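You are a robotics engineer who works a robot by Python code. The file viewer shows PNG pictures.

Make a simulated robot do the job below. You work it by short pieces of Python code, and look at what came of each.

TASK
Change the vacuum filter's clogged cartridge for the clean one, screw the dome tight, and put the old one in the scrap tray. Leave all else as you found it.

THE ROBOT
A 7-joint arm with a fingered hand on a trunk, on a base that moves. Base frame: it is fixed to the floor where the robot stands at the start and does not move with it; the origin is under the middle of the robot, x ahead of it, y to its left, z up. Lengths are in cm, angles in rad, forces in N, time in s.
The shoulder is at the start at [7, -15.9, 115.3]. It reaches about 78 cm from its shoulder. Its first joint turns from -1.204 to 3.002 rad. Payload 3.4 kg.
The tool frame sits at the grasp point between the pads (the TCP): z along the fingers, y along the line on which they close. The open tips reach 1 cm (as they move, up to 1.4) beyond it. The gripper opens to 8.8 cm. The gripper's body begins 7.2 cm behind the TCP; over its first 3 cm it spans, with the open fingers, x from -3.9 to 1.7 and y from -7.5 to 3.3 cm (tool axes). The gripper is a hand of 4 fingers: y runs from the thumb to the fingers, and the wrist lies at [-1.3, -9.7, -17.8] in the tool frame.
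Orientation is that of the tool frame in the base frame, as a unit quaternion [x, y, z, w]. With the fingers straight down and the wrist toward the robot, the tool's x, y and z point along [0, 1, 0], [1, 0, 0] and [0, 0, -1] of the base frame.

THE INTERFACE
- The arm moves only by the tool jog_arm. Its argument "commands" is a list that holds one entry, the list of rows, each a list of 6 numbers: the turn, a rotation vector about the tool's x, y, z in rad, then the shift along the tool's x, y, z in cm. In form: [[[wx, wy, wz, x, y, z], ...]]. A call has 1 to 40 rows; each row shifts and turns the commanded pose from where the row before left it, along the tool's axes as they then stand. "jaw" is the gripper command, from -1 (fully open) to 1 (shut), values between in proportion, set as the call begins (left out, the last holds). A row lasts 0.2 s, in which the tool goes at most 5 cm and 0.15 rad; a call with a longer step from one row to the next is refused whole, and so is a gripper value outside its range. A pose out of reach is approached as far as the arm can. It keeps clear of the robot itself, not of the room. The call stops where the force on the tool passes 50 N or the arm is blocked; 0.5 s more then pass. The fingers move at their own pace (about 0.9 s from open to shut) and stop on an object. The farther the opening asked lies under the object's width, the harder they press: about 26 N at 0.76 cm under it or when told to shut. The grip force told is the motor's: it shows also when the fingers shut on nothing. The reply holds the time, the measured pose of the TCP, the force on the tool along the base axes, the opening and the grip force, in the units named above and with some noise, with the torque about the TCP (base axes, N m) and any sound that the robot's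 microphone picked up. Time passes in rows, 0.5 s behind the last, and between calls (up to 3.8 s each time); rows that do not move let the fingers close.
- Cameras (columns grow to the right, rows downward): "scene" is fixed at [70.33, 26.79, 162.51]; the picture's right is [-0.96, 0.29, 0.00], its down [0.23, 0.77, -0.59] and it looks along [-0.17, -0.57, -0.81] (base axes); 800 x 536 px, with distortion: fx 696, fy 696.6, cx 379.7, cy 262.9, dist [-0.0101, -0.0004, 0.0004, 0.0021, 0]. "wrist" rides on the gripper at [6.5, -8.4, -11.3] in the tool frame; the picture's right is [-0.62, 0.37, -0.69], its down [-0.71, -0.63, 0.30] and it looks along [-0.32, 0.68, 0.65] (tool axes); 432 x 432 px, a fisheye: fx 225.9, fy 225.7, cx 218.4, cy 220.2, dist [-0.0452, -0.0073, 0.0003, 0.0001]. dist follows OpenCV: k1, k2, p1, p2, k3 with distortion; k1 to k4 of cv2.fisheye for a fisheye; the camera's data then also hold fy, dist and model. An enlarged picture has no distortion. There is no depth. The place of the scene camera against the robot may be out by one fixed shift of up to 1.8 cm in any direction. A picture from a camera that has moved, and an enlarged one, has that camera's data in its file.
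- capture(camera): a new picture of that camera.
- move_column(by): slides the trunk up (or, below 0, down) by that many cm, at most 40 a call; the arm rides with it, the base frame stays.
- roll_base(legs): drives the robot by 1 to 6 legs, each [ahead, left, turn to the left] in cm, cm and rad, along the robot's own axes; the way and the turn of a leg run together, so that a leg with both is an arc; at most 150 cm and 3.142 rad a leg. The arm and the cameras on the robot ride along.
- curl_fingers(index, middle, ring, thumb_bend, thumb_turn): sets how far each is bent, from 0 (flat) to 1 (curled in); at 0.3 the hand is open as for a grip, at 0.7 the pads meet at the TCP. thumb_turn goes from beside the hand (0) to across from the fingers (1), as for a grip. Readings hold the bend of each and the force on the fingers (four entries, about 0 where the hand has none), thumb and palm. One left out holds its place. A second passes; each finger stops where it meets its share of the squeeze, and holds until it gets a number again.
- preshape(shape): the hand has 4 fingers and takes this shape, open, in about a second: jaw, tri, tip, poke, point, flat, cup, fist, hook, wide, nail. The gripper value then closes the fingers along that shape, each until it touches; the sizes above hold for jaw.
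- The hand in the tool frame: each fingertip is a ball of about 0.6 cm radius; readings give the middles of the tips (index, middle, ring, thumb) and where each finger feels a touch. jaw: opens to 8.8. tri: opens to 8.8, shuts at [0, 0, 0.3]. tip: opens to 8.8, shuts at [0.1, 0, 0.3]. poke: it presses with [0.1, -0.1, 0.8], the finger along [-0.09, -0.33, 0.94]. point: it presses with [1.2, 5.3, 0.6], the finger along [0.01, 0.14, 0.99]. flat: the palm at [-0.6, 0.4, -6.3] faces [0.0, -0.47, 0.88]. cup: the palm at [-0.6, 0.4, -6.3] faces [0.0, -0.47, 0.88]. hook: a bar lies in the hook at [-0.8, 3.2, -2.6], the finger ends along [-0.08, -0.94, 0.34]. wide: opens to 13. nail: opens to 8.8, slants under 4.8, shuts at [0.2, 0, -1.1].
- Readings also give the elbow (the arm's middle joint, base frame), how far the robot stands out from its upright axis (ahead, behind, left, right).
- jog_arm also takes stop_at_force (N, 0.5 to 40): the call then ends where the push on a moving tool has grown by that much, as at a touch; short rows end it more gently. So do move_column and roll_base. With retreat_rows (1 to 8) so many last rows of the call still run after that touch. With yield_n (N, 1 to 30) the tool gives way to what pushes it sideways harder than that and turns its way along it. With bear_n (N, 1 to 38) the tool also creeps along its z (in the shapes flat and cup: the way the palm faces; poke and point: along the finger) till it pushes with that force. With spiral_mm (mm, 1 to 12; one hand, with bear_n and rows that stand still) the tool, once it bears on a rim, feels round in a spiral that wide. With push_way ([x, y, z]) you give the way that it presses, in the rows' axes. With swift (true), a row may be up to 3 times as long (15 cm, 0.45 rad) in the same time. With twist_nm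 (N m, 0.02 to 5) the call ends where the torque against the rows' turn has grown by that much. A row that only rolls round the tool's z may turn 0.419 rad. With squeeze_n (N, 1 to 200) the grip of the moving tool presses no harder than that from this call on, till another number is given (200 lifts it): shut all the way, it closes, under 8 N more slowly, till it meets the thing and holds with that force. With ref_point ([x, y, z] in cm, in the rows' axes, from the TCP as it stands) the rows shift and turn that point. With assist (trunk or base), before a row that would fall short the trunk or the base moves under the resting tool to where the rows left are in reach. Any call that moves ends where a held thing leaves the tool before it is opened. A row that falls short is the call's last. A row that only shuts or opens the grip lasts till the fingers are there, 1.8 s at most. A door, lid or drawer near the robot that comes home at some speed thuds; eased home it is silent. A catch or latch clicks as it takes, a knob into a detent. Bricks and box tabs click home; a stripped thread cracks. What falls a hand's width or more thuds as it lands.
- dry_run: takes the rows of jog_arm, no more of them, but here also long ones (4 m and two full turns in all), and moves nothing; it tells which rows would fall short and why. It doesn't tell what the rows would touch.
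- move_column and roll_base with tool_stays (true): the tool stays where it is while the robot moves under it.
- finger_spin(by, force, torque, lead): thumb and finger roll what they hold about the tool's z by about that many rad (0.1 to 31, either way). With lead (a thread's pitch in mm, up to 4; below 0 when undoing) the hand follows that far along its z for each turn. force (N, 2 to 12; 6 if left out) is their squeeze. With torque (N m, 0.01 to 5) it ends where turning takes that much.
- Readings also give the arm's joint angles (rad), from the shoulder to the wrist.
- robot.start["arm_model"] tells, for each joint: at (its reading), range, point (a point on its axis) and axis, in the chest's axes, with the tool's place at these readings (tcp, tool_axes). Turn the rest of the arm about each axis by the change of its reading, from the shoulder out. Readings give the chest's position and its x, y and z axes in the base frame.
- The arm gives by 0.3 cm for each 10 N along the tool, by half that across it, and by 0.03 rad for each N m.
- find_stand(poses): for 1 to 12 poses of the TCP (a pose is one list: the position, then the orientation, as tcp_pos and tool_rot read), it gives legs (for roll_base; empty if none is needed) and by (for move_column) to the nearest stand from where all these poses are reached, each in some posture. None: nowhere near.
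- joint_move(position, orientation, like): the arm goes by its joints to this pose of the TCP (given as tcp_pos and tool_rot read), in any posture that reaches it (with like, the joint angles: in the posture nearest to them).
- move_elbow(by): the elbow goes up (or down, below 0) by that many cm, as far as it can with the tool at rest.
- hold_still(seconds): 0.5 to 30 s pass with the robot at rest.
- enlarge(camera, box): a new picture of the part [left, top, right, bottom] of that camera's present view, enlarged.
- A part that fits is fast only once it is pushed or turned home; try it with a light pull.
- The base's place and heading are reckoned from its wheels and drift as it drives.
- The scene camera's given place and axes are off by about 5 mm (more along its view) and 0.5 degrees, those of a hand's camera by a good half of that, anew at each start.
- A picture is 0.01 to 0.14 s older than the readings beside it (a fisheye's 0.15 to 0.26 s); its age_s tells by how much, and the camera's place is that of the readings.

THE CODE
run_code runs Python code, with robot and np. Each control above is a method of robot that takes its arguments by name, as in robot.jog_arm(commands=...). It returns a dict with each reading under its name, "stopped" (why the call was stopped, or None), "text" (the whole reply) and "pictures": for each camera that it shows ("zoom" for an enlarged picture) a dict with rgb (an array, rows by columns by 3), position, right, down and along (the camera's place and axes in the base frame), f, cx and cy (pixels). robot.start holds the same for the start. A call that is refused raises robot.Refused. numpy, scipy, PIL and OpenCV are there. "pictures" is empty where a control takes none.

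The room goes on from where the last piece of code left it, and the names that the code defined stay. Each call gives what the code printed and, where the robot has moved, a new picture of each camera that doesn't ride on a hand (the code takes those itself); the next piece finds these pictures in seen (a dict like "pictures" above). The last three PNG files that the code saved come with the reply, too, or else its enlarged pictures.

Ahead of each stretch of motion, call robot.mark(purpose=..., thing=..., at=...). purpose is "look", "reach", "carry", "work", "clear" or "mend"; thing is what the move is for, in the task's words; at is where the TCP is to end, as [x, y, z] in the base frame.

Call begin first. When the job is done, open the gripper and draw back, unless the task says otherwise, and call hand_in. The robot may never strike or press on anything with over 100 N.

Request:
begin()

```text
The code runs in /workdir/runs/start0.
t: 0.0
tcp_pos: [28.47, -42.67, 103.64]
tool_rot: [0.707, 0.707, 0.001, 0.001]
ft_force: [0.0, 0.3, 0.0]
ft_torque: [-0.02, 0.0, -0.02]
finger_gap: 8.74
grasp_force: 0.1
shape: jaw
bend: [0.3, 0.3, 0.3, 0.3, 0.97]
finger forces: [0.0, 0.1, 0.1, 0.1, 0.1, 0.1]
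fingertips: [[0.5, 4.9, 0.22], [-0.95, 5.0, 0.3], [-2.3, 5.04, -0.03], [0.03, -4.91, 0.07]]
joint angles: [2.684, 0.08, -1.285, 2.206, 1.347, -1.049, -2.159]
elbow: [19.73, -20.7, 140.11]
trunk travel left (down, up): [-77.6, 6.4]
robot x, y, heading: [0.15, 0.14, 0.005]
stands out: [35.0, 22.5, 22.2, 49.0]
chest position: [-0.0, -0.21, 115.37]
chest axes: [[1.0, 0.0, -0.0001], [0.0, 1.0, 0.0014], [0.0001, -0.0014, 1.0]]
at 0 s; pictures: scene
```

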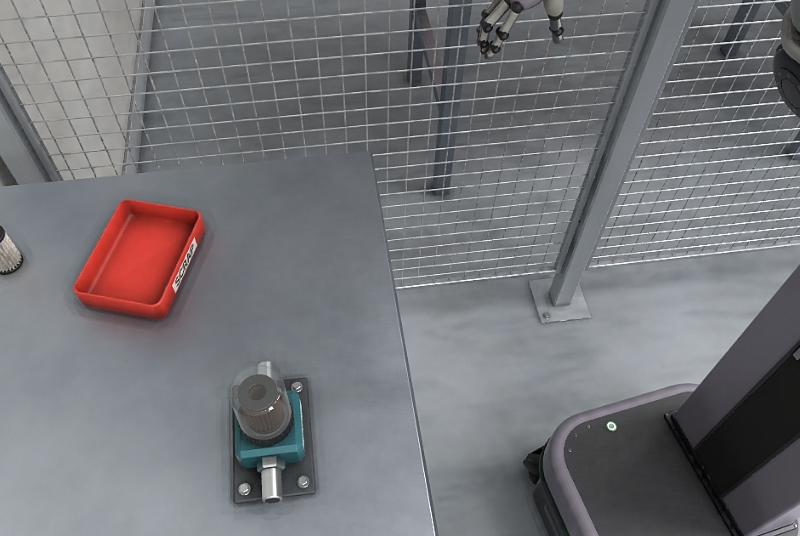

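```python
import numpy as np
from PIL import Image
s=robot.start
print({k:v for k,v in s.items() if k not in('pictures','text')})
for k,v in s['pictures'].items():
    print(k,{a:b for a,b in v.items() if a!='rgb'})
r=robot.enlarge(camera='scene',box=[190,340,360,520]); Image.fromarray(r['pictures']['zoom']['rgb']).save('a.png'); Z1=r['pictures']['zoom']
print({a:b for a,b in Z1.items() if a!='rgb'}, Z1['rgb'].shape)
r=robot.enlarge(camera='scene',box=[0,180,220,330]); Image.fromarray(r['pictures']['zoom']['rgb']).save('b.png'); Z2=r['pictures']['zoom']
r=robot.capture(camera='wrist'); W0=r['pictures']['wrist'];Image.fromarray(W0['rgb']).resize((864,864)).save('c.png')
print({a:b for a,b in W0.items() if a!='rgb'})
```

```text
{'stopped': None, 't': 0.0, 'tcp_pos': [28.47, -42.67, 103.64], 'tool_rot': [0.707, 0.707, 0.001, 0.001], 'ft_force': [0.0, 0.3, 0.0], 'ft_torque': [-0.02, 0.0, -0.02], 'finger_gap': 8.74, 'grasp_force': 0.1, 'shape': 'jaw', 'bend': [0.3, 0.3, 0.3, 0.3, 0.97], 'finger forces': [0.0, 0.1, 0.1, 0.1, 0.1, 0.1], 'fingertips': [[0.5, 4.9, 0.22], [-0.95, 5.0, 0.3], [-2.3, 5.04, -0.03], [0.03, -4.91, 0.07]], 'joint angles': [2.684, 0.08, -1.285, 2.206, 1.347, -1.049, -2.159], 'elbow': [19.73, -20.7, 140.11], 'trunk travel left (down, up)': [-77.6, 6.4], 'robot x, y, heading': [0.15, 0.14, 0.005], 'stands out': [35.0, 22.5, 22.2, 49.0], 'chest position': [-0.0, -0.21, 115.37], 'chest axes': [[1.0, 0.0, -0.0001], [0.0, 1.0, 0.0014], [0.0001, -0.0014, 1.0]], 'arm_model': {'at': [2.68501, 0.07976, -1.28439, 2.20557, 1.34792, -1.04964, -2.15827], 'range': [[-1.15192, 2.96706], [-0.40143, 2.56563], [-2.56563, 2.56563], [0.03491, 2.51327], [-2.86234, 2.86234], [-2.00713, 2.00713], [-3.00197, 3.00197]], 'point': [[6.99, -9.05, 0.04], [6.99, -15.72, 0.05], [10.68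, -16.38, 7.56], [19.91, -20.64, 24.53], [20.51, -29.21, 19.86], [18.85, -43.6, 6.24], [22.16, -43.61, 1.85]], 'axis': [[0.0, -1.0, 0.0014], [0.8976, -0.0006, -0.4409], [0.4395, -0.0784, 0.8948], [0.8709, 0.2811, -0.4031], [-0.0835, -0.7237, -0.685], [-0.6648, 0.5526, -0.5027], [0.6022, -0.0018, -0.7983]], 'slides': [False, False, False, False, False, False, False], 'tcp': [28.55, -42.38, -11.54], 'tool_axes': [[-0.0006, 1.0, -0.0027], [1.0, 0.0006, 0.0005], [0.0005, -0.0027, -1.0]]}}
scene {'position': array([ 70.33,  26.79, 162.51]), 'right': array([-0.9567,  0.291 ,  0.    ]), 'down': array([ 0.2345,  0.7709, -0.5923]), 'along': array([-0.1724, -0.5666, -0.8057]), 'f': 696.0, 'cx': 379.7, 'cy': 262.9, 'fy': 696.6, 'dist': array([-0.0101, -0.0004,  0.0004,  0.0021,  0.    ]), 'model': 'radial', 'age_s': 0.083}
wrist {'position': array([ 20.15, -36.31, 114.84]), 'right': array([ 0.3678, -0.6207,  0.6923]), 'down': array([-0.6298, -0.7141, -0.3056]), 'along': array([ 0.6841, -0.3236, -0.6536]), 'f': 225.9, 'cx': 218.4, 'cy': 220.2, 'fy': 225.7, 'dist': array([-0.0452, -0.0073,  0.0003,  0.0001]), 'model': 'fisheye', 'age_s': 0.17}
{'position': array([ 70.33,  26.79, 162.51]), 'right': array([-0.9567,  0.291 ,  0.    ]), 'down': array([ 0.2345,  0.7709, -0.5923]), 'along': array([-0.1724, -0.5666, -0.8057]), 'f': 2072.0, 'cx': 713.0, 'cy': -229.5, 'age_s': 0.083} (538, 800, 3)
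{'position': array([ 20.15, -36.31, 114.84]), 'right': array([ 0.3678, -0.6207,  0.6923]), 'down': array([-0.6298, -0.7141, -0.3056]), 'along': array([ 0.6841, -0.3236, -0.6536]), 'f': 225.9, 'cx': 218.4, 'cy': 220.2, 'fy': 225.7, 'dist': array([-0.0452, -0.0073,  0.0003,  0.0001]), 'model': 'fisheye', 'age_s': 0.17}
at 0 s; pictures: a.png, b.png, c.png
```

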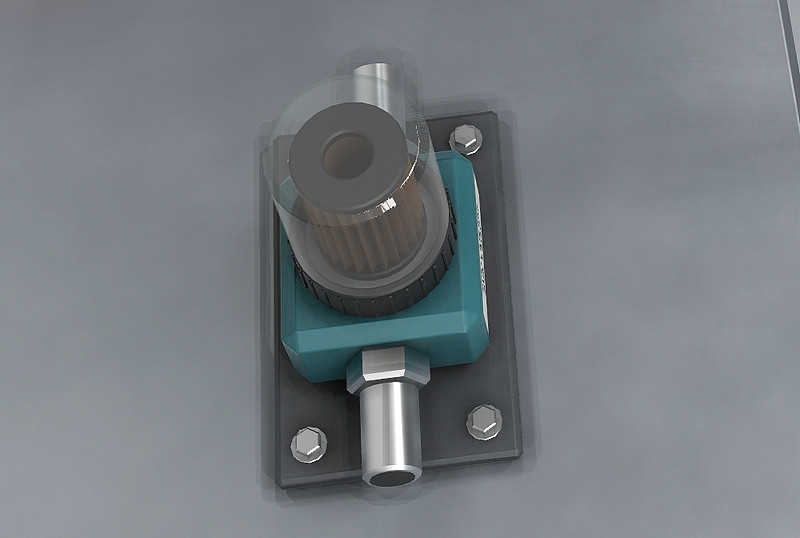

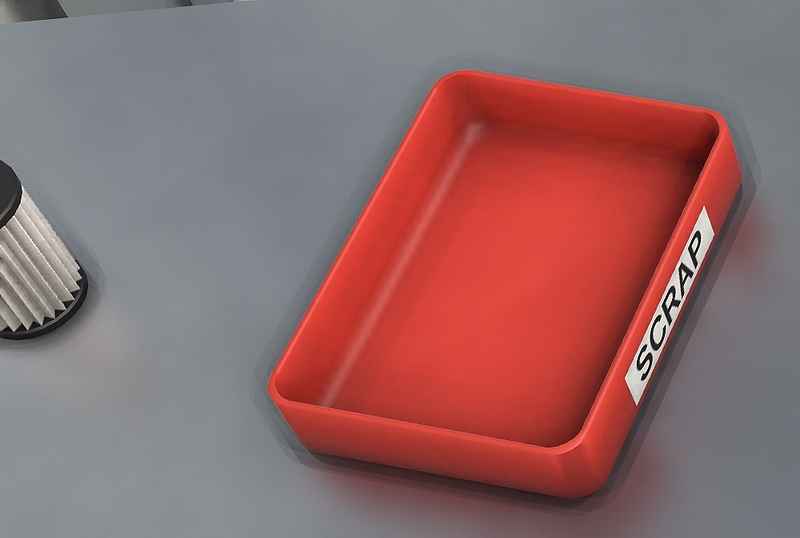

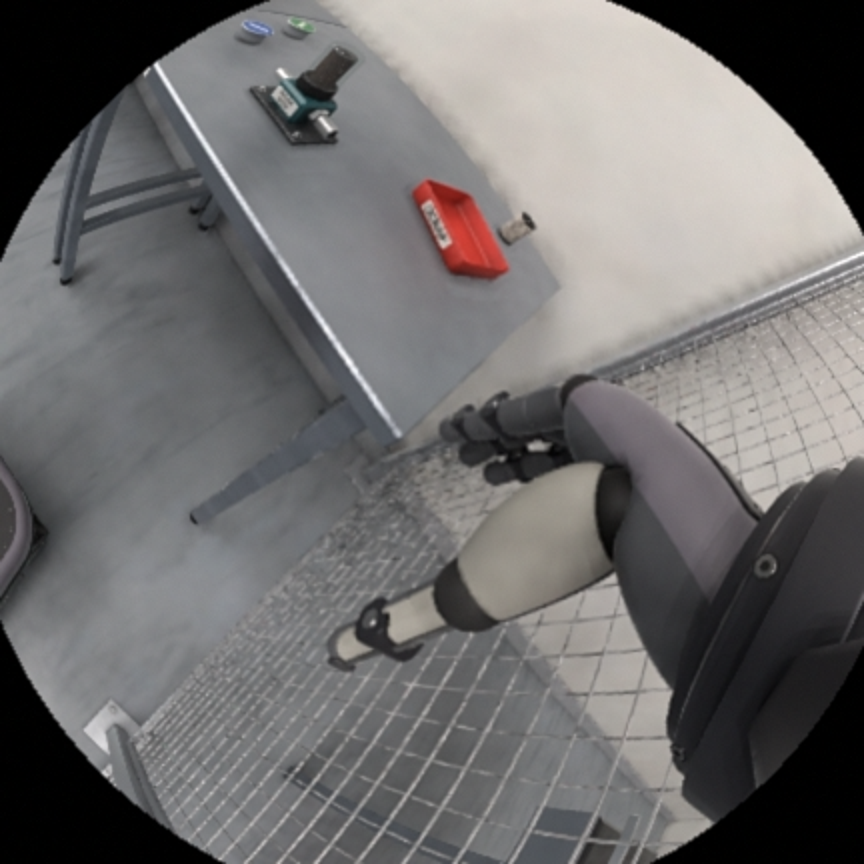

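```python
import cv2
def show(p,name,scale=1):
    im=Image.fromarray(p['rgb'])
    if scale!=1: im=im.resize((int(im.width*scale),int(im.height*scale)),Image.BICUBIC)
    im.save(name)
def info(p): return {a:b for a,b in p.items() if a!='rgb'}, p['rgb'].shape
def ray(p,u,v):
    fx=p['f']; fy=p.get('fy',fx)
    K=np.array([[fx,0,p['cx']],[0,fy,p['cy']],[0,0,1.]])
    m=p.get('model')
    pt=np.array([[[u,v]]],float)
    if m=='fisheye':
        x=(u-p['cx'])/fx; y=(v-p['cy'])/fy; td=np.hypot(x,y); k=p['dist']; th=td
        for _ in range(30):
            th=td/(1+k[0]*th**2+k[1]*th**4+k[2]*th**6+k[3]*th**8)
        d=np.array([np.sin(th)*x/max(td,1e-9),np.sin(th)*y/max(td,1e-9),np.cos(th)])
    elif m=='radial':
        x,y=cv2.undistortPoints(pt,K,np.array(p['dist']))[0,0]; d=np.array([x,y,1])
    else: d=np.array([(u-p['cx'])/fx,(v-p['cy'])/fy,1])
    d=d[0]*np.array(p['right'])+d[1]*np.array(p['down'])+d[2]*np.array(p['along'])
    return np.array(p['position'],float), d/np.linalg.norm(d)
def proj(p,X):
    X=np.atleast_2d(np.array(X,float))-p['position']
    c=np.stack([X@p['right'],X@p['down'],X@p['along']],1)
    fx=p['f']; fy=p.get('fy',fx); m=p.get('model')
    if m=='fisheye':
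        r=np.hypot(c[:,0],c[:,1]); th=np.arctan2(r,c[:,2]); k=p['dist']
        td=th*(1+k[0]*th**2+k[1]*th**4+k[2]*th**6+k[3]*th**8)
        x=td*c[:,0]/r; y=td*c[:,1]/r
    else:
        x=c[:,0]/c[:,2]; y=c[:,1]/c[:,2]
        if m=='radial':
            k1,k2,p1,p2,k3=p['dist']; r2=x*x+y*y; f=1+k1*r2+k2*r2**2+k3*r2**3
            x,y=x*f+2*p1*x*y+p2*(r2+2*x*x), y*f+p1*(r2+2*y*y)+2*p2*x*y
    return np.stack([fx*x+p['cx'],fy*y+p['cy']],1)
def onz(p,u,v,z):
    o,d=ray(p,u,v); return o+d*(z-o[2])/d[2]
def tri(*obs):
    A=np.zeros((3,3));b=np.zeros(3);R=[]
    for p,u,v in obs:
        o,d=ray(p,u,v);M=np.eye(3)-np.outer(d,d);A+=M;b+=M@o;R.append((o,M))
    X=np.linalg.solve(A,b)
    return X.round(2),[round(float(np.linalg.norm(M@(X-o))),2) for o,M in R]
S0=s['pictures']['scene']
r=robot.enlarge(camera='wrist',box=[115,10,195,90]); WZ1=r['pictures']['zoom']; show(WZ1,'a.png'); print(info(WZ1))
r=robot.enlarge(camera='wrist',box=[195,75,285,165]); WZ2=r['pictures']['zoom']; show(WZ2,'b.png'); print(info(WZ2))
r=robot.enlarge(camera='scene',box=[0,200,90,290]); Z3=r['pictures']['zoom']; show(Z3,'c.png'); print(info(Z3))
```

```text
({'position': array([ 20.15, -36.31, 114.84]), 'right': array([ 0.3678, -0.6207,  0.6923]), 'down': array([-0.6298, -0.7141, -0.3056]), 'along': array([ 0.6841, -0.3236, -0.6536]), 'f': 377.2, 'cx': 406.5, 'cy': 683.6, 'age_s': 0.17}, (432, 432, 3))
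({'position': array([ 20.15, -36.31, 114.84]), 'right': array([ 0.3678, -0.6207,  0.6923]), 'down': array([-0.6298, -0.7141, -0.3056]), 'along': array([ 0.6841, -0.3236, -0.6536]), 'f': 775.8, 'cx': 120.8, 'cy': 626.5, 'age_s': 0.17}, (432, 432, 3))
({'position': array([ 70.33,  26.79, 162.51]), 'right': array([-0.9567,  0.291 ,  0.    ]), 'down': array([ 0.2345,  0.7709, -0.5923]), 'along': array([-0.1724, -0.5666, -0.8057]), 'f': 4138.2, 'cx': 2401.3, 'cy': 376.1, 'age_s': 0.083}, (538, 800, 3))
at 0 s; pictures: a.png, b.png, c.png
```

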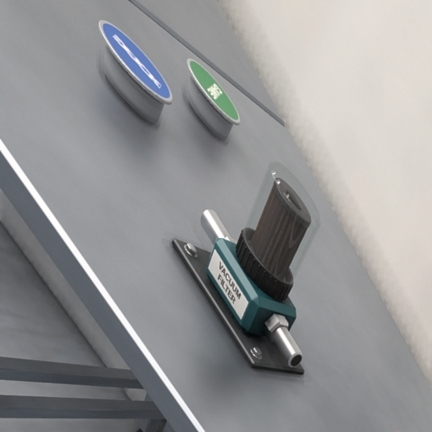

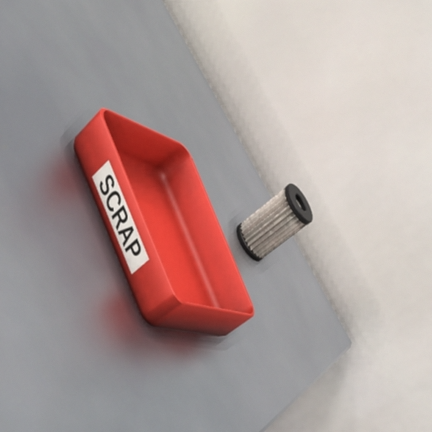

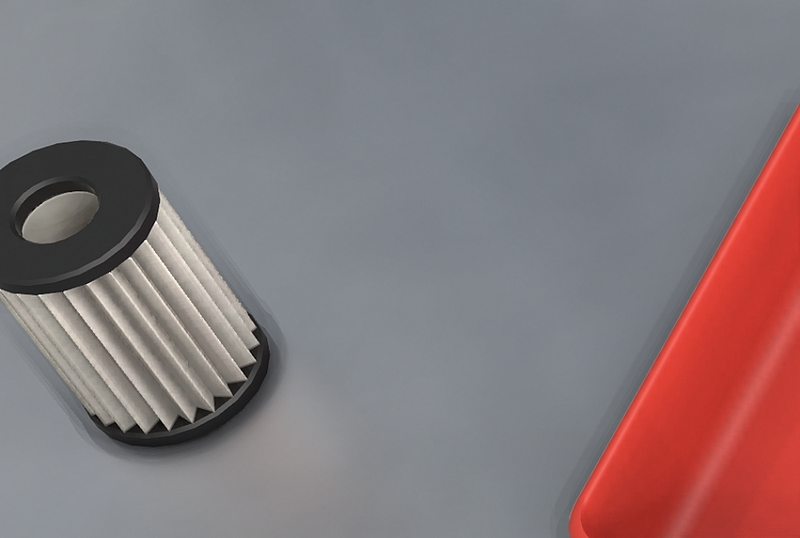

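```python
print('old top',tri((Z1,348,155),(WZ1,293,199)))
print('new top',tri((Z3,54,209),(WZ2,300,202)))
print('bolt near robot -y',tri((Z1,465,136),(WZ1,256,353)))
print('bolt near robot +y',tri((Z1,484,419),(WZ1,191,249)))
print('plate c -y',tri((Z1,497,112),(WZ1,251,366)))
print('plate c +y',tri((Z1,522,455),(WZ1,173,240)))
print('tray rim near +y',tri((Z2,572,448),(WZ2,104,110)))
print('tray rim near -y',tri((Z2,722,114),(WZ2,177,302)))
print('tray rim far +y',tri((Z2,273,395),(WZ2,187,150)))
print('tray rim far -y',tri((Z2,452,73),(WZ2,253,313)))
print('table corner',tri((S0,370,152),(W0,200,218.5)))
```

```text
old top (array([72.98, -6.82, 97.1 ]), [0.33, 0.33])
new top (array([103.1 , -42.33,  90.93]), [0.52, 0.52])
bolt near robot -y (array([ 68.71, -12.19,  85.61]), [0.38, 0.38])
bolt near robot +y (array([70.66, -0.7 , 85.67]), [0.29, 0.29])
plate c -y (array([ 67.16, -13.14,  85.  ]), [0.43, 0.43])
plate c +y (array([69.69,  0.73, 85.05]), [0.18, 0.18])
tray rim near +y (array([ 83.29, -27.  ,  88.23]), [0.28, 0.28])
tray rim near -y (array([ 75.9 , -40.71,  88.1 ]), [0.6, 0.6])
tray rim far +y (array([ 93.37, -32.44,  88.08]), [0.35, 0.35])
tray rim far -y (array([ 85.86, -45.9 ,  88.22]), [0.54, 0.54])
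table corner (array([ 48.74, -48.27,  84.71]), [0.6, 0.6])
at 0 s; pictures: none, as the robot has not moved
```

```python
r=robot.enlarge(camera='scene',box=[215,355,315,455]); Z4=r['pictures']['zoom']; show(Z4,'a.png',1.5); print(info(Z4))
r=robot.enlarge(camera='wrist',box=[135,15,185,65]); WZ3=r['pictures']['zoom']; show(WZ3,'b.png',2); print(info(WZ3))
r=robot.enlarge(camera='wrist',box=[10,30,230,290]); WZ4=r['pictures']['zoom']; show(WZ4,'c.png',2); print(info(WZ4))
for uv in [(370,152),(396,290),(434,535),(0,186),(200,168)]: print(uv,onz(S0,*uv,84.6).round(1))
for uv in [(560,300),(590,268),(400,288),(800,245)]: print('floor',uv,onz(S0,*uv,0).round(1))
for uv in [(97,259),(33,141),(102,114),(28,131),(97,105)]: print('leg',uv,onz(W0,*uv,0).round(1))
for uv in [(75,33),(279,144),(175,16)]: print('tab',uv,onz(W0,*uv,84.6).round(1))
for z in (15,25,35):
  print(z,[onz(S0,*uv,z).round(1) for uv in [(550,450),(565,425),(690,385),(570,535)]])
print(onz(WZ1,134,62,87),onz(WZ1,213,91,87))
```

```text
({'position': array([ 70.33,  26.79, 162.51]), 'right': array([-0.9567,  0.291 ,  0.    ]), 'down': array([ 0.2345,  0.7709, -0.5923]), 'along': array([-0.1724, -0.5666, -0.8057]), 'f': 3731.0, 'cx': 1016.6, 'cy': -493.5, 'age_s': 0.083}, (538, 800, 3))
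({'position': array([ 20.15, -36.31, 114.84]), 'right': array([ 0.3678, -0.6207,  0.6923]), 'down': array([-0.6298, -0.7141, -0.3056]), 'along': array([ 0.6841, -0.3236, -0.6536]), 'f': 599.9, 'cx': 463.8, 'cy': 947.9, 'age_s': 0.17}, (432, 432, 3))
({'position': array([ 20.15, -36.31, 114.84]), 'right': array([ 0.3678, -0.6207,  0.6923]), 'down': array([-0.6298, -0.7141, -0.3056]), 'along': array([ 0.6841, -0.3236, -0.6536]), 'f': 161.6, 'cx': 346.3, 'cy': 346.3, 'age_s': 0.17}, (432, 432, 3))
(370, 152) [ 48.8 -49.2  84.6]
(396, 290) [ 52.9 -23.   84.6]
(434, 535) [58.7  8.6 84.6]
(0, 186) [104.8 -58.7  84.6]
(200, 168) [ 75.  -53.5  84.6]
floor (560, 300) [ -8.8 -60.6   0. ]
floor (590, 268) [-21.9 -68.1   0. ]
floor (400, 288) [ 32.6 -77.4   0. ]
floor (800, 245) [-85.1 -57.7   0. ]
leg (97, 259) [ 53.8 -44.6   0. ]
leg (33, 141) [67.8 34.1  0. ]
leg (102, 114) [122.3  25.4  -0. ]
leg (28, 131) [68.4 43.2  0. ]
leg (97, 105) [124.1  34.8  -0. ]
tab (75, 33) [57.3 11.8 84.6]
tab (279, 144) [110.2 -57.8  84.6]
tab (175, 16) [124.9  26.9  84.6]
15 [array([ 17.8, -17.3,  15. ]), array([ 12.1, -21.7,  15. ]), array([-20.1, -22.2,  15. ]), array([21.7,  0.4, 15. ])]
25 [array([ 21.4, -14.3,  25. ]), array([ 16.1, -18.4,  25. ]), array([-14. , -18.8,  25. ]), array([25. ,  2.2, 25. ])]
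35 [array([ 25. , -11.3,  35. ]), array([ 20. , -15.1,  35. ]), array([ -7.8, -15.5,  35. ]), array([28.3,  3.9, 35. ])]
[82.51028191 19.42744109 87.        ] [98.34973373 22.50031569 87.        ]
at 0 s; pictures: a.png, b.png, c.png
```

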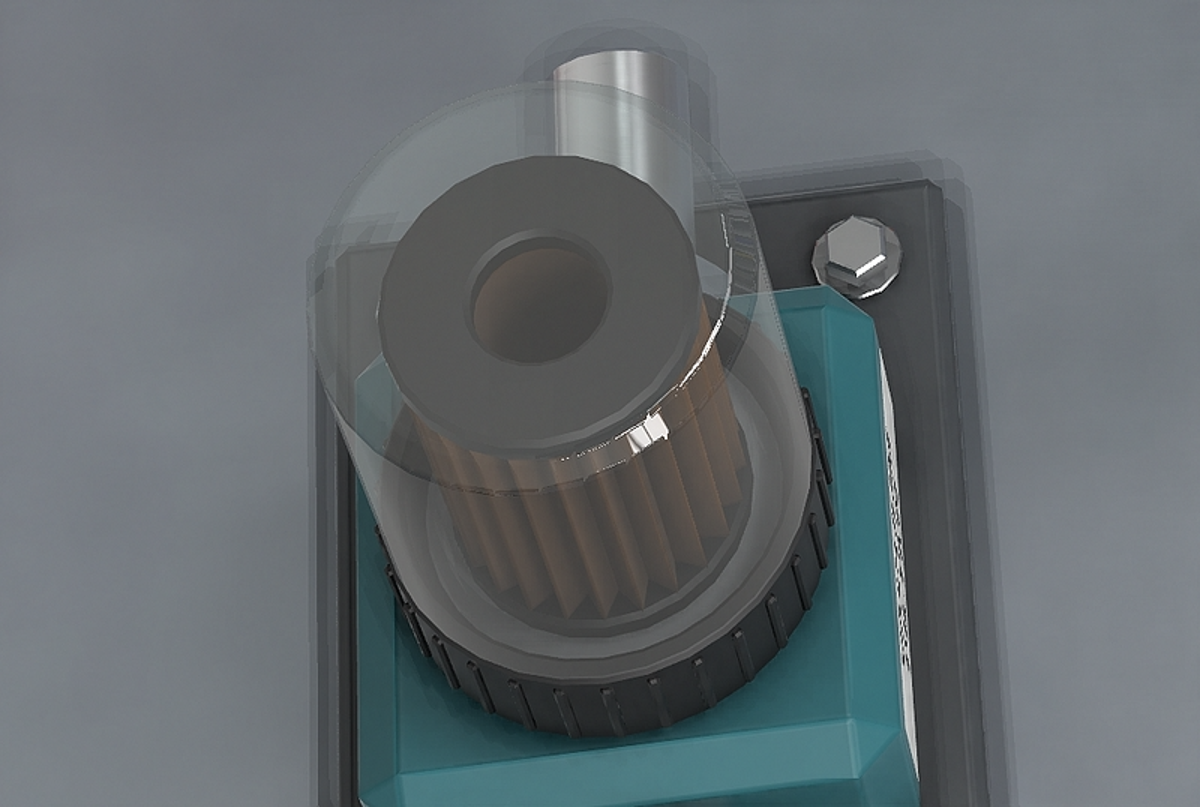

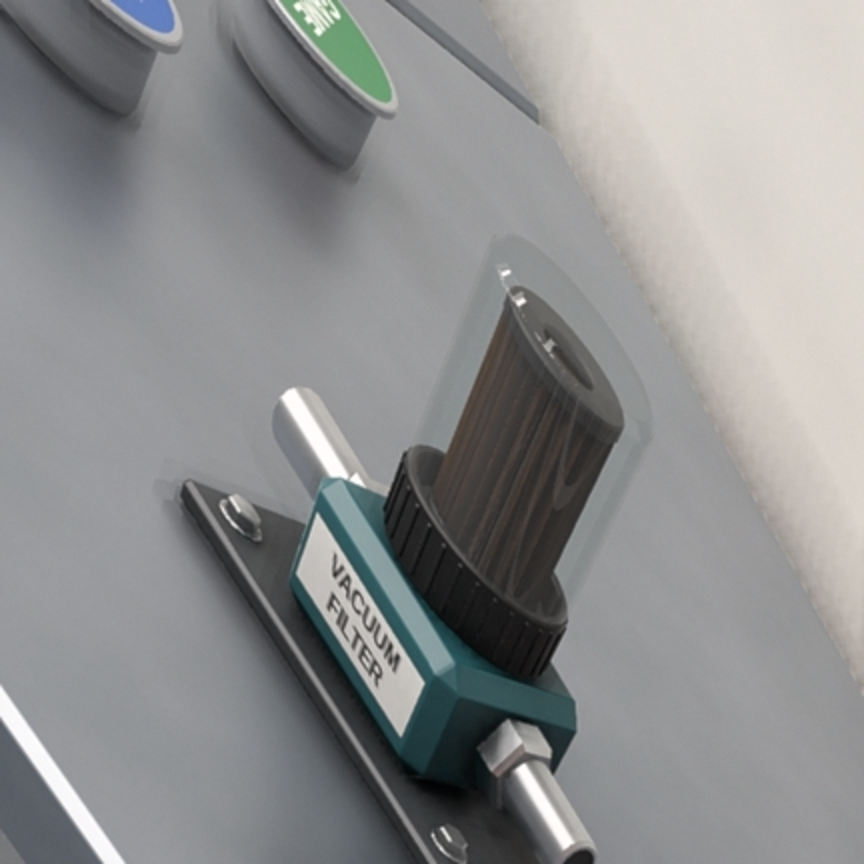

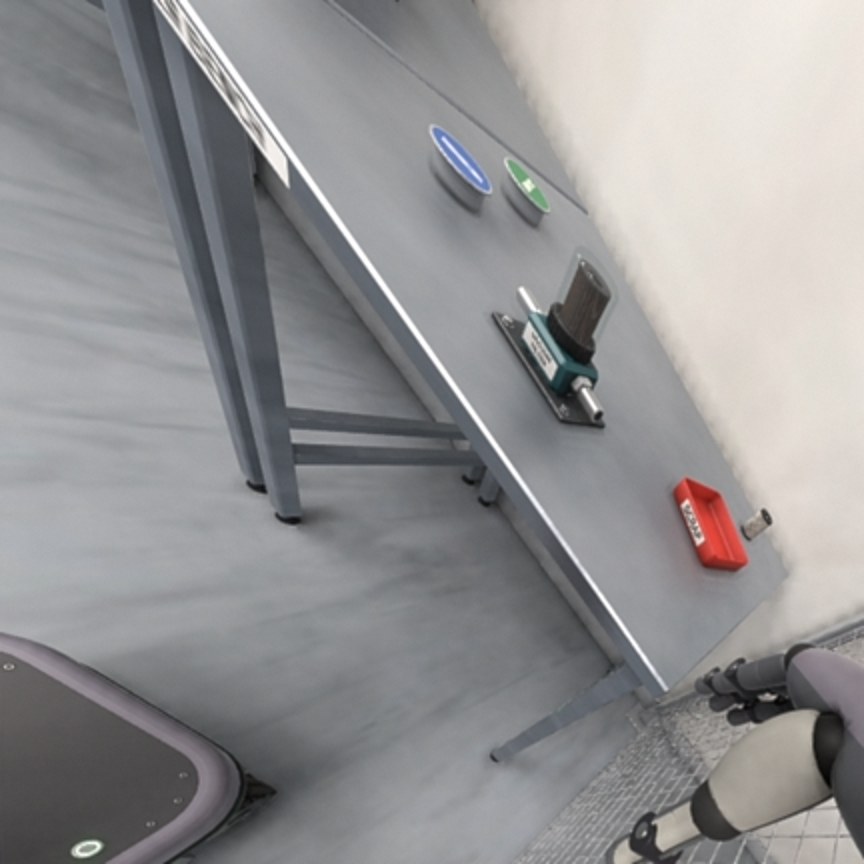

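```python
from scipy.optimize import least_squares
from scipy.spatial.transform import Rotation as Rot
def fitcirc(p,pts,z):
    P=np.array([onz(p,u,v,z)[:2] for u,v in pts])
    f=lambda q:np.hypot(P[:,0]-q[0],P[:,1]-q[1])-q[2]
    o=least_squares(f,[*P.mean(0),2]); return o.x.round(2),np.abs(o.fun).max().round(3)
k=1/1.5
cart=np.array([(555,155),(380,310),(698,275),(430,200),(660,195),(430,420),(540,457),(650,415)])*k
dome=np.array([(545,80),(307,310),(400,133),(700,145),(758,260),(700,412),(520,497),(370,455)])*k
col_top=np.array([(810,440),(760,590),(600,684),(480,660),(400,580),(690,650)])*k
col_bot=np.array([(600,737),(700,712),(780,650),(828,560),(500,716)])*k
print('cart',fitcirc(Z4,cart,97.1))
for z in (97.6,98,98.4): print('dome',z,fitcirc(Z4,dome,z))
for z in (90.5,91,91.5): print('coltop',z,fitcirc(Z4,col_top,z))
for z in (88.5,89,89.5): print('colbot',z,fitcirc(Z4,col_bot,z))
nt=[(80,141),(158,200),(140,160),(20,158),(125,262),(50,293),(5,290)]
nb=[(150,447),(210,432),(255,395),(270,355),(105,433)]
print('new top',fitcirc(Z3,nt,90.9)); 
for z in (84.3,84.6,85): print('new bot',z,fitcirc(Z3,nb,z))
am=s['arm_model']
q0=np.array(am['at']);PT=np.array(am['point']);AX=np.array(am['axis']);AX/=np.linalg.norm(AX,axis=1)[:,None];RG=np.array(am['range'])
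T0=np.array(am['tcp']);R0=np.array(am['tool_axes']).T
def fk(q):
    R=np.eye(3);t=np.zeros(3);pts=[]
    for i in range(7):
        pts.append(R@PT[i]+t)
        Ri=Rot.from_rotvec(AX[i]*(q[i]-q0[i])).as_matrix()
        t=t+R@(PT[i]-Ri@PT[i]);R=R@Ri
    return R@T0+t,R@R0,np.array(pts)
def Rdown(yaw): # yaw 0: wrist toward robot
    return Rot.from_euler('z',yaw).as_matrix()@np.array([[0,1,0],[1,0,0],[0,0,-1.]])
def quat(R): return Rot.from_matrix(R).as_quat().tolist()
for yaw in (0,0.6):
  print(robot.find_stand(poses=[[73,-6.8,95]+quat(Rdown(yaw)),[103.1,-42.3,89]+quat(Rdown(-0.4)),[84.6,-36.5,90]+quat(Rdown(-0.3))]))
```

```text
cart (array([73.15, -7.05,  2.08]), np.float64(0.085))
dome 97.6 (array([73.21, -7.07,  2.87]), np.float64(0.067))
dome 98 (array([73.19, -6.87,  2.85]), np.float64(0.066))
dome 98.4 (array([73.18, -6.66,  2.83]), np.float64(0.066))
coltop 90.5 (array([73.22, -7.67,  2.94]), np.float64(0.053))
coltop 91 (array([73.2 , -7.43,  2.92]), np.float64(0.053))
coltop 91.5 (array([73.18, -7.19,  2.9 ]), np.float64(0.053))
colbot 88.5 (array([73.19, -7.82,  3.08]), np.float64(0.006))
colbot 89 (array([73.17, -7.58,  3.05]), np.float64(0.006))
colbot 89.5 (array([73.15, -7.35,  3.03]), np.float64(0.006))
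new top (array([103.3 , -42.81,   2.16]), np.float64(0.112))
new bot 84.3 (array([103.47, -43.39,   2.04]), np.float64(0.008))
new bot 84.6 (array([103.34, -43.12,   2.03]), np.float64(0.008))
new bot 85 (array([103.17, -42.76,   2.02]), np.float64(0.008))
{'stopped': None, 'text': 'legs: [[45.0, -15.0, 0.0]]\nby: -10.0', 'legs': [[45.0, -15.0, 0.0]], 'by': -10.0, 'pictures': {}}
{'stopped': None, 'text': 'legs: [[45.0, -15.0, 0.0]]\nby: -10.0', 'legs': [[45.0, -15.0, 0.0]], 'by': -10.0, 'pictures': {}}
at 0 s; pictures: scene
```

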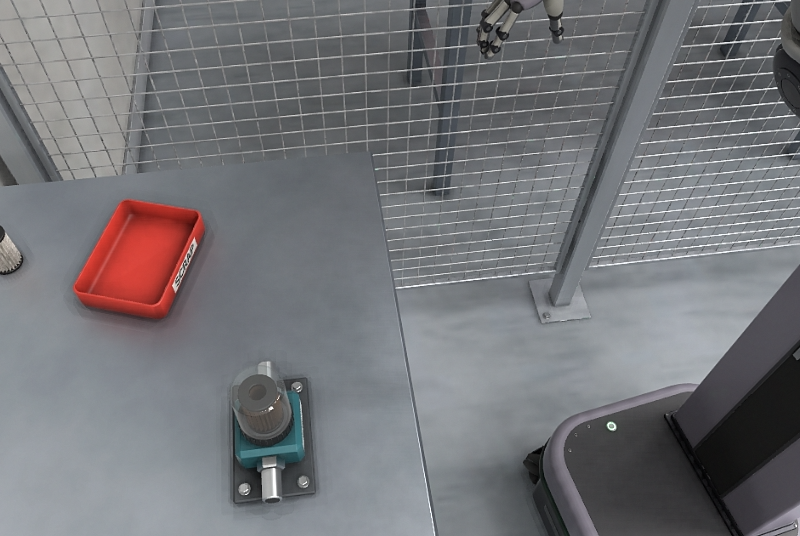

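```python
def fkq(q):
    R=np.eye(3);t=np.zeros(3);pts=[];axs=[]
    for i in range(7):
        pts.append(R@PT[i]+t);axs.append(R@AX[i])
        a=AX[i];th=q[i]-q0[i];K=np.array([[0,-a[2],a[1]],[a[2],0,-a[0]],[-a[1],a[0],0]])
        Ri=np.eye(3)+np.sin(th)*K+(1-np.cos(th))*K@K
        t=t+R@(PT[i]-Ri@PT[i]);R=R@Ri
    return R@T0+t,R@R0,np.array(pts),np.array(axs)
MID=RG.mean(1);HW=(RG[:,1]-RG[:,0])/2
def ik(p,R,q,it=60,null=0.05):
    q=np.array(q,float)
    for n in range(it):
        t,Rc,pts,axs=fkq(q)
        e=np.r_[(p-t)/30,Rot.from_matrix(R@Rc.T).as_rotvec()]
        J=np.vstack([np.cross(axs,t-pts).T/30,axs.T])
        Jp=J.T@np.linalg.inv(J@J.T+1e-3*np.eye(6))
        g=-((q-MID)/HW)**5
        dq=Jp@e+(np.eye(7)-np.linalg.pinv(J)@J)@g*(null*6 if n<it-10 else 0)
        m=np.abs(dq).max()
        if m>0.3:dq*=0.3/m
        q=np.clip(q+dq,RG[:,0],RG[:,1])
    t,Rc,pts,axs=fkq(q)
    return q,np.linalg.norm(p-t)+30*np.linalg.norm(Rot.from_matrix(R@Rc.T).as_rotvec()),pts
def tochest(st,p,R):
    x,y,h,z=st;Rb=Rot.from_euler('z',h).as_matrix()
    return Rb.T@(np.array(p)-[x,y,z]),Rb.T@R
for st in [(39,-12,-0.17,112),(37,-14,0.1,112),(39,-12,-0.17,120)]:
    print(st)
    q=q0.copy()
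    pa,Ra=np.array(T0),R0
    pb,Rb=tochest(st,[73.1,-6.9,95],Rdown(0.6))
    for a in np.linspace(0,1,8):
        q,e,pts=ik(pa+(pb-pa)*a,Rot.from_rotvec(a*Rot.from_matrix(Rb@Ra.T).as_rotvec()).as_matrix()@Ra,q,25)
    qm=q.copy()
    for sg in (1,-1):
        q=qm.copy()
        for yaw in 0.6+sg*np.arange(0,3.3,0.4):
            q,e,pts=ik(*tochest(st,[73.1,-6.9,95],Rdown(yaw)),q,30)
            print('  ',round(yaw,1),round(e,2),q.round(2),pts[3].round(0))
            if e>1:break
    q,e,pts=ik(*tochest(st,[103.2,-42.6,89],Rdown(-0.3)),qm,100);print(' clean',round(e,2),q.round(2),pts[3].round(0))
```

```text
(39, -12, -0.17, 112)
   0.6 3.46 [ 2.97 -0.35  0.71  2.35  2.46 -0.24 -2.37] [14. -4. 25.]
   0.6 3.46 [ 2.97 -0.35  0.71  2.35  2.46 -0.24 -2.37] [14. -4. 25.]
 clean 0.0 [ 1.76  0.54  0.99  1.07  1.47  0.73 -2.31] [ 32. -28.   3.]
(37, -14, 0.1, 112)
   0.6 3.35 [ 2.97 -0.36  0.49  2.42  2.47 -0.28 -2.29] [14. -5. 25.]
   0.6 3.35 [ 2.97 -0.36  0.49  2.42  2.47 -0.28 -2.29] [14. -5. 25.]
 clean 0.0 [ 1.94  0.85  0.75  1.25  1.43  0.69 -2.18] [ 26. -35.   5.]
(39, -12, -0.17, 120)
   0.6 6.52 [ 2.75 -0.4   0.65  2.32  2.86 -0.47 -2.85] [19. -3. 22.]
   0.6 6.52 [ 2.75 -0.4   0.65  2.32  2.86 -0.47 -2.85] [19. -3. 22.]
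 clean 0.0 [ 1.61  0.46  0.91  0.95  1.46  0.57 -2.26] [ 33. -26.  -1.]
at 0 s; pictures: none, as the robot has not moved
```

```python
import time
rng=np.random.default_rng(0)
def sweep(st,P,y0,qs,step=0.25,verbose=False):
    q,e,pts=ik(*tochest(st,P,Rdown(y0)),qs,100)
    if e>0.3: return None
    qm=q.copy();res=[]
    for sg in (-1,1):
        q=qm.copy();last=y0
        for yaw in y0+sg*np.arange(step,4,step):
            qn,e,pts=ik(*tochest(st,P,Rdown(yaw)),q,22)
            if e>0.2 or np.abs(qn-q).max()>0.9:break
            q=qn;last=yaw
            if verbose:print('  ',round(yaw,2),q.round(2),pts[3].round(0))
        res.append(round(last,2))
    return res,qm.round(2)
qs=np.array([1.9,0.5,0.3,1.8,1.5,0.3,-2.0])
t=time.time()
for h in (0.2,0.5,0.8):
  for sh in [(44,-22),(42,-30),(41,-38)]:
    for z in (108,115,121):
        b=np.array(sh)-Rot.from_euler('z',h).as_matrix()[:2,:2]@[7,-15.7]
        st=(b[0],b[1],h,z)
        d=np.arctan2(-6.9-sh[1],73.1-sh[0])
        o=sweep(st,[73.1,-6.9,95],d+0.5,qs)
        q,e,pts=ik(*tochest(st,[103.2,-42.6,89],Rdown(-0.2)),qs,60)
        print(np.round(st,1),sh,o,'clean',round(e,1),round(q[3],2))
print(time.time()-t)
```

```text
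[ 34.   -8.    0.2 108. ] (44, -22) ([np.float64(0.98), np.float64(4.48)], array([ 2.96,  0.36,  0.18,  2.4 ,  0.35, -0.12, -1.09])) clean 0.0 0.97
[ 34.   -8.    0.2 115. ] (44, -22) ([np.float64(-2.77), np.float64(4.48)], array([ 2.64,  0.55,  0.27,  2.42,  0.64,  0.17, -1.58])) clean 0.0 0.91
[ 34.   -8.    0.2 121. ] (44, -22) ([np.float64(-2.77), np.float64(4.48)], array([ 2.34,  0.67,  0.36,  2.37,  0.42,  0.35, -1.55])) clean 0.0 0.77
[ 32.  -16.    0.2 108. ] (42, -30) ([np.float64(0.64), np.float64(4.39)], array([ 2.73,  0.27,  0.44,  2.17,  0.06, -0.17, -0.78])) clean 0.0 1.01
[ 32.  -16.    0.2 115. ] (42, -30) ([np.float64(-2.61), np.float64(4.39)], array([ 2.49,  0.29,  0.45,  2.18,  0.58,  0.04, -1.42])) clean 0.0 0.95
[ 32.  -16.    0.2 121. ] (42, -30) ([np.float64(-2.61), np.float64(4.39)], array([ 2.24,  0.37,  0.51,  2.14,  0.46,  0.2 , -1.47])) clean 0.0 0.82
[ 31.  -24.    0.2 108. ] (41, -38) ([np.float64(-1.73), np.float64(1.27)], array([ 1.85,  0.57,  1.42,  1.92,  1.59,  0.87, -2.81])) clean 0.0 1.03
[ 31.  -24.    0.2 115. ] (41, -38) ([np.float64(-2.48), np.float64(4.27)], array([ 2.4 ,  0.07,  0.55,  1.93,  0.35, -0.09, -1.13])) clean 0.0 0.97
[ 31.  -24.    0.2 121. ] (41, -38) ([np.float64(-2.48), np.float64(4.27)], array([ 2.19,  0.1 ,  0.58,  1.89,  0.52,  0.05, -1.42])) clean 0.0 0.85
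[ 30.3 -11.6   0.5 108. ] (44, -22) None clean 0.0 0.97
[ 30.3 -11.6   0.5 115. ] (44, -22) ([np.float64(-2.77), np.float64(4.48)], array([ 2.83,  0.61, -0.09,  2.42,  0.33,  0.15, -1.24])) clean 0.0 0.91
[ 30.3 -11.6   0.5 121. ] (44, -22) ([np.float64(-2.77), np.float64(4.48)], array([ 2.57,  0.8 ,  0.01,  2.37,  0.28,  0.33, -1.38])) clean 0.0 0.77
[ 28.3 -19.6   0.5 108. ] (42, -30) ([np.float64(-2.61), np.float64(1.14)], array([ 2.04,  1.14,  1.22,  2.17,  1.51,  0.93, -2.7 ])) clean 0.0 1.01
[ 28.3 -19.6   0.5 115. ] (42, -30) ([np.float64(-2.61), np.float64(4.39)], array([ 2.59,  0.46,  0.18,  2.18,  0.55,  0.04, -1.4 ])) clean 0.0 0.95
[ 28.3 -19.6   0.5 121. ] (42, -30) ([np.float64(-2.61), np.float64(4.39)], array([ 2.34,  0.6 ,  0.29,  2.14,  0.44,  0.2 , -1.45])) clean 0.0 0.82
[ 27.3 -27.6   0.5 108. ] (41, -38) ([np.float64(-1.98), np.float64(1.27)], array([ 1.9 ,  0.86,  1.33,  1.92,  1.58,  0.89, -2.81])) clean 0.0 1.03
[ 27.3 -27.6   0.5 115. ] (41, -38) ([np.float64(-2.48), np.float64(4.02)], array([ 2.44,  0.25,  0.32,  1.93,  0.5 , -0.09, -1.27])) clean 0.0 0.97
[ 27.3 -27.6   0.5 121. ] (41, -38) ([np.float64(-2.48), np.float64(4.02)], array([ 2.23,  0.34,  0.39,  1.89,  0.49,  0.05, -1.39])) clean 0.0 0.85
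[ 27.9 -16.1   0.8 108. ] (44, -22) ([np.float64(0.23), np.float64(4.48)], array([ 2.81, -0.22, -0.68,  2.4 ,  1.58, -0.77, -2.04])) clean 0.0 0.97
[ 27.9 -16.1   0.8 115. ] (44, -22) ([np.float64(-0.02), np.float64(0.98)], array([ 2.96,  0.52, -0.46,  2.42, -0.63,  0.17, -0.2 ])) clean 0.0 0.91
[ 27.9 -16.1   0.8 121. ] (44, -22) ([np.float64(-2.77), np.float64(4.23)], array([ 2.58,  0.35, -0.44,  2.37, -0.82,  0.54,  0.1 ])) clean 0.0 0.77
[ 25.9 -24.1   0.8 108. ] (42, -30) ([np.float64(-2.61), np.float64(1.14)], array([ 2.03,  1.46,  1.26,  2.17,  1.44,  1.06, -2.71])) clean 0.0 1.01
[ 25.9 -24.1   0.8 115. ] (42, -30) ([np.float64(-2.61), np.float64(4.39)], array([ 2.75,  0.6 , -0.13,  2.18,  0.47,  0.04, -1.32])) clean 0.0 0.95
[ 25.9 -24.1   0.8 121. ] (42, -30) ([np.float64(-2.61), np.float64(4.39)], array([ 2.54,  0.76, -0.02,  2.14,  0.33,  0.19, -1.32])) clean 0.0 0.83
[ 24.9 -32.1   0.8 108. ] (41, -38) ([np.float64(-1.98), np.float64(1.27)], array([ 1.98,  1.15,  1.23,  1.92,  1.54,  0.94, -2.81])) clean 0.0 1.03
[ 24.9 -32.1   0.8 115. ] (41, -38) ([np.float64(-2.48), np.float64(1.27)], array([ 2.11,  1.08,  0.85,  1.93,  1.46,  0.65, -2.71])) clean 0.0 0.97
[ 24.9 -32.1   0.8 121. ] (41, -38) ([np.float64(-2.48), np.float64(4.02)], array([ 2.32,  0.57,  0.18,  1.89,  0.47,  0.05, -1.37])) clean 0.0 0.85
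5.607581377029419
at 0 s; pictures: none, as the robot has not moved
```

```python
def rd(r,keys=('stopped','t','tcp_pos','tool_rot','ft_force','ft_torque','finger_gap','grasp_force')):
    print({k:r.get(k) for k in keys})
robot.mark(purpose='reach',thing='dome',at=[73.1,-6.9,95.5])
r=robot.roll_base(legs=[[32.5,-14.2,0.15]])
print(r['text'])
cur=r
W1=robot.capture(camera='wrist')['pictures']['wrist'];show(W1,'a.png',2)
```

```text
t: 2.7
tcp_pos: [68.32, -49.46, 103.63]
tool_rot: [0.65, 0.76, 0.001, -0.001]
ft_force: [-0.1, -1.4, -0.2]
ft_torque: [-0.01, 0.01, 0.0]
finger_gap: 8.74
grasp_force: 0.0
shape: jaw
bend: [0.3, 0.3, 0.3, 0.3, 0.97]
finger forces: [0.0, 0.1, 0.1, 0.0, 0.0, 0.1]
fingertips: [[0.5, 4.9, 0.22], [-0.95, 5.0, 0.3], [-2.3, 5.04, -0.03], [0.03, -4.91, 0.07]]
joint angles: [2.684, 0.08, -1.285, 2.204, 1.347, -1.051, -2.157]
elbow: [56.27, -29.18, 140.01]
trunk travel left (down, up): [-77.6, 6.4]
robot x, y, heading: [33.22, -11.81, 0.164]
stands out: [35.0, 24.4, 24.9, 49.1]
chest position: [33.46, -11.99, 115.27]
chest axes: [[0.9874, 0.1581, -0.0005], [-0.1581, 0.9874, 0.0017], [0.0008, -0.0016, 1.0]]
at 3 s; pictures: scene, a.png
```

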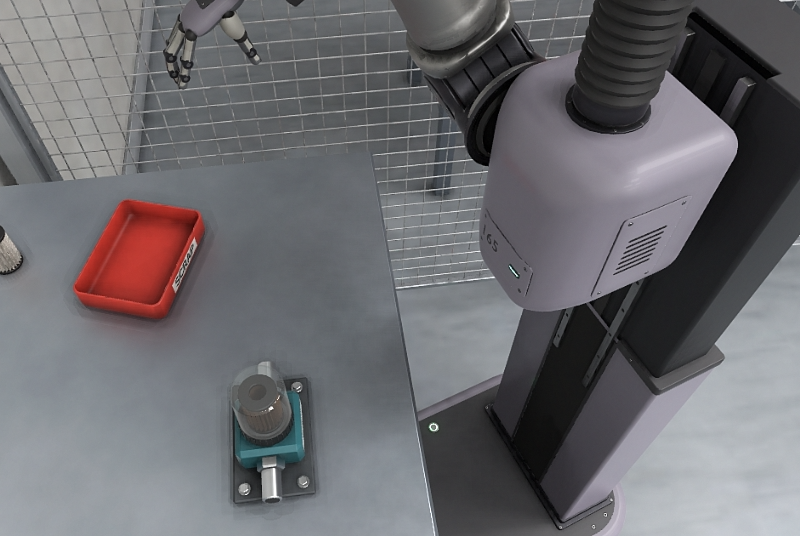

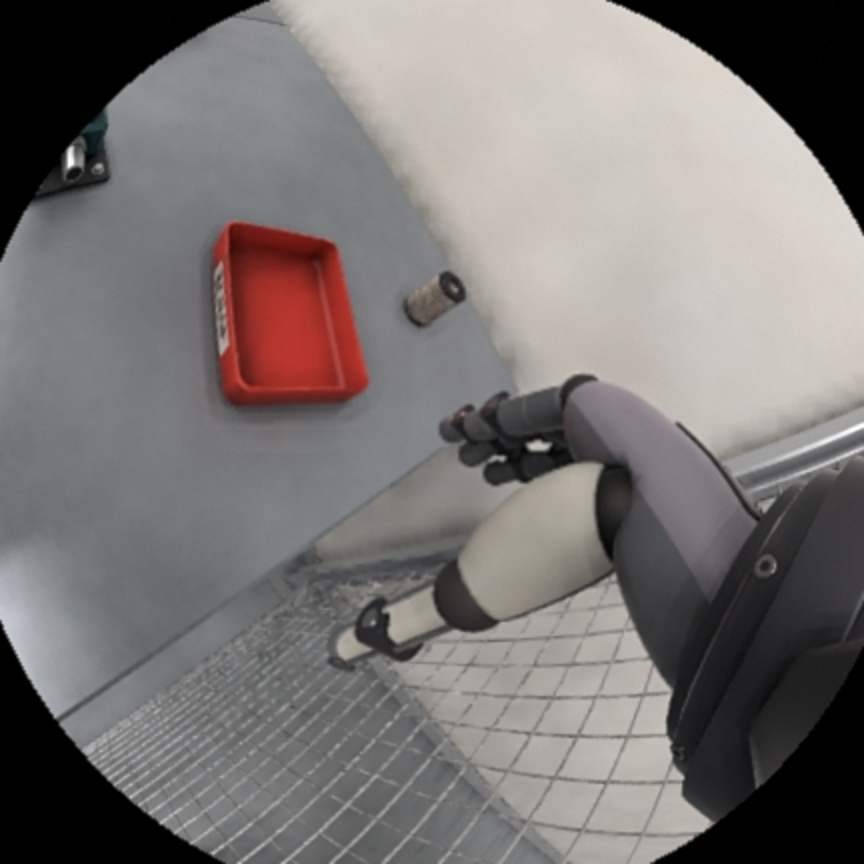

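```python
def pose(r): return np.array(r['tcp_pos'],float),Rot.from_quat(r['tool_rot']).as_matrix()
def yawof(R): return np.arctan2(R[1,1],R[0,1])
def rows_from(poses):
    rows=[]
    for (pa,Ra),(pb,Rb) in zip(poses[:-1],poses[1:]):
        rows.append([*Rot.from_matrix(Ra.T@Rb).as_rotvec(),*(Ra.T@(pb-pa))])
    return [[float(x) for x in r] for r in rows]
def seg(pa,Ra,pb,Rb,vs=4.0,ws=0.13,dyaw=None,n=None):
    pa=np.array(pa,float);pb=np.array(pb,float)
    if dyaw is None: Rz=lambda a:np.eye(3); rv=Rot.from_matrix(Rb@Ra.T).as_rotvec(); ang=np.linalg.norm(rv)
    else:
        Rz=lambda a:Rot.from_euler('z',dyaw*a).as_matrix(); rv=Rot.from_matrix(Rz(1).T@Rb@Ra.T).as_rotvec(); ang=abs(dyaw)+np.linalg.norm(rv)
    if n is None:n=max(1,int(np.ceil(max(np.linalg.norm(pb-pa)/vs,ang/ws))))
    return [(pa+(pb-pa)*a,Rz(a)@Rot.from_rotvec(rv*a).as_matrix()@Ra) for a in np.arange(1,n+1)/n]
p,R=pose(cur);print(yawof(R))
F=np.array([73.1,-6.9])
for y0 in (-1.5,-0.8,0):
    ps=[(p,R)]+seg(p,R,[*F,103],Rdown(y0),n=4)+[(np.array([*F,95.5]),Rdown(y0))]+[(np.array([*F,95.5]),Rdown(y0+0.25*i)) for i in range(1,26)]
    d=robot.dry_run(commands=[rows_from(ps)]);print(y0,d['text'])
r=robot.enlarge(camera='scene',box=[150,0,300,100]); Z5=r['pictures']['zoom']; show(Z5,'a.png',1)
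r=robot.enlarge(camera='wrist',box=[190,120,250,180]); WZ5=r['pictures']['zoom']; show(WZ5,'b.png',2)
r=robot.enlarge(camera='wrist',box=[95,105,200,210]); WZ6=r['pictures']['zoom']; show(WZ6,'c.png',2)
```

```text
0.15571266894858157
-1.5 would fall short: row 1, 2, 3, 4, 5, 6, 7, 8, 9, 10, 11, 12, 13, 14, 15, 16, 17, 18, 19, 30 (row 1: joint 4 at its end (1 is at the shoulder); short by 2.8 cm and 0.105 rad; another posture of the arm reaches the last pose; with assist the robot looks for a place from which the rows are in reach)
fingertips at the last pose, as now bent (base frame): [[73.5, -11.6, 95.3], [72.1, -11.7, 95.2], [70.8, -11.8, 95.5], [72.7, -1.7, 95.4]]
-0.8 would fall short: row 1, 2, 3, 4, 5, 6, 7, 8, 9, 10, 11, 12, 13, 14, 15, 27, 28, 29, 30 (row 1: joint 4 at its end (1 is at the shoulder); short by 1.7 cm and 0.035 rad; another posture of the arm reaches the last pose; with assist the robot looks for a place from which the rows are in reach)
fingertips at the last pose, as now bent (base frame): [[76.5, -10.0, 95.3], [75.5, -11.0, 95.2], [74.5, -11.9, 95.5], [69.5, -3.0, 95.4]]
0 would fall short: row 2, 3, 4, 5, 6, 7, 8, 9, 10, 11, 24, 25, 26, 27, 28, 29, 30 (row 2: joint 4 at its end (1 is at the shoulder); short by 10.4 cm and 0.035 rad; the last pose is in reach with the trunk moved by 5.0 cm; with assist the robot looks for a place from which the rows are in reach)
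fingertips at the last pose, as now bent (base frame): [[77.8, -6.3, 95.3], [77.8, -7.7, 95.2], [77.8, -9.1, 95.5], [67.9, -6.5, 95.4]]
at 3 s; pictures: scene, a.png, b.png, c.png
```

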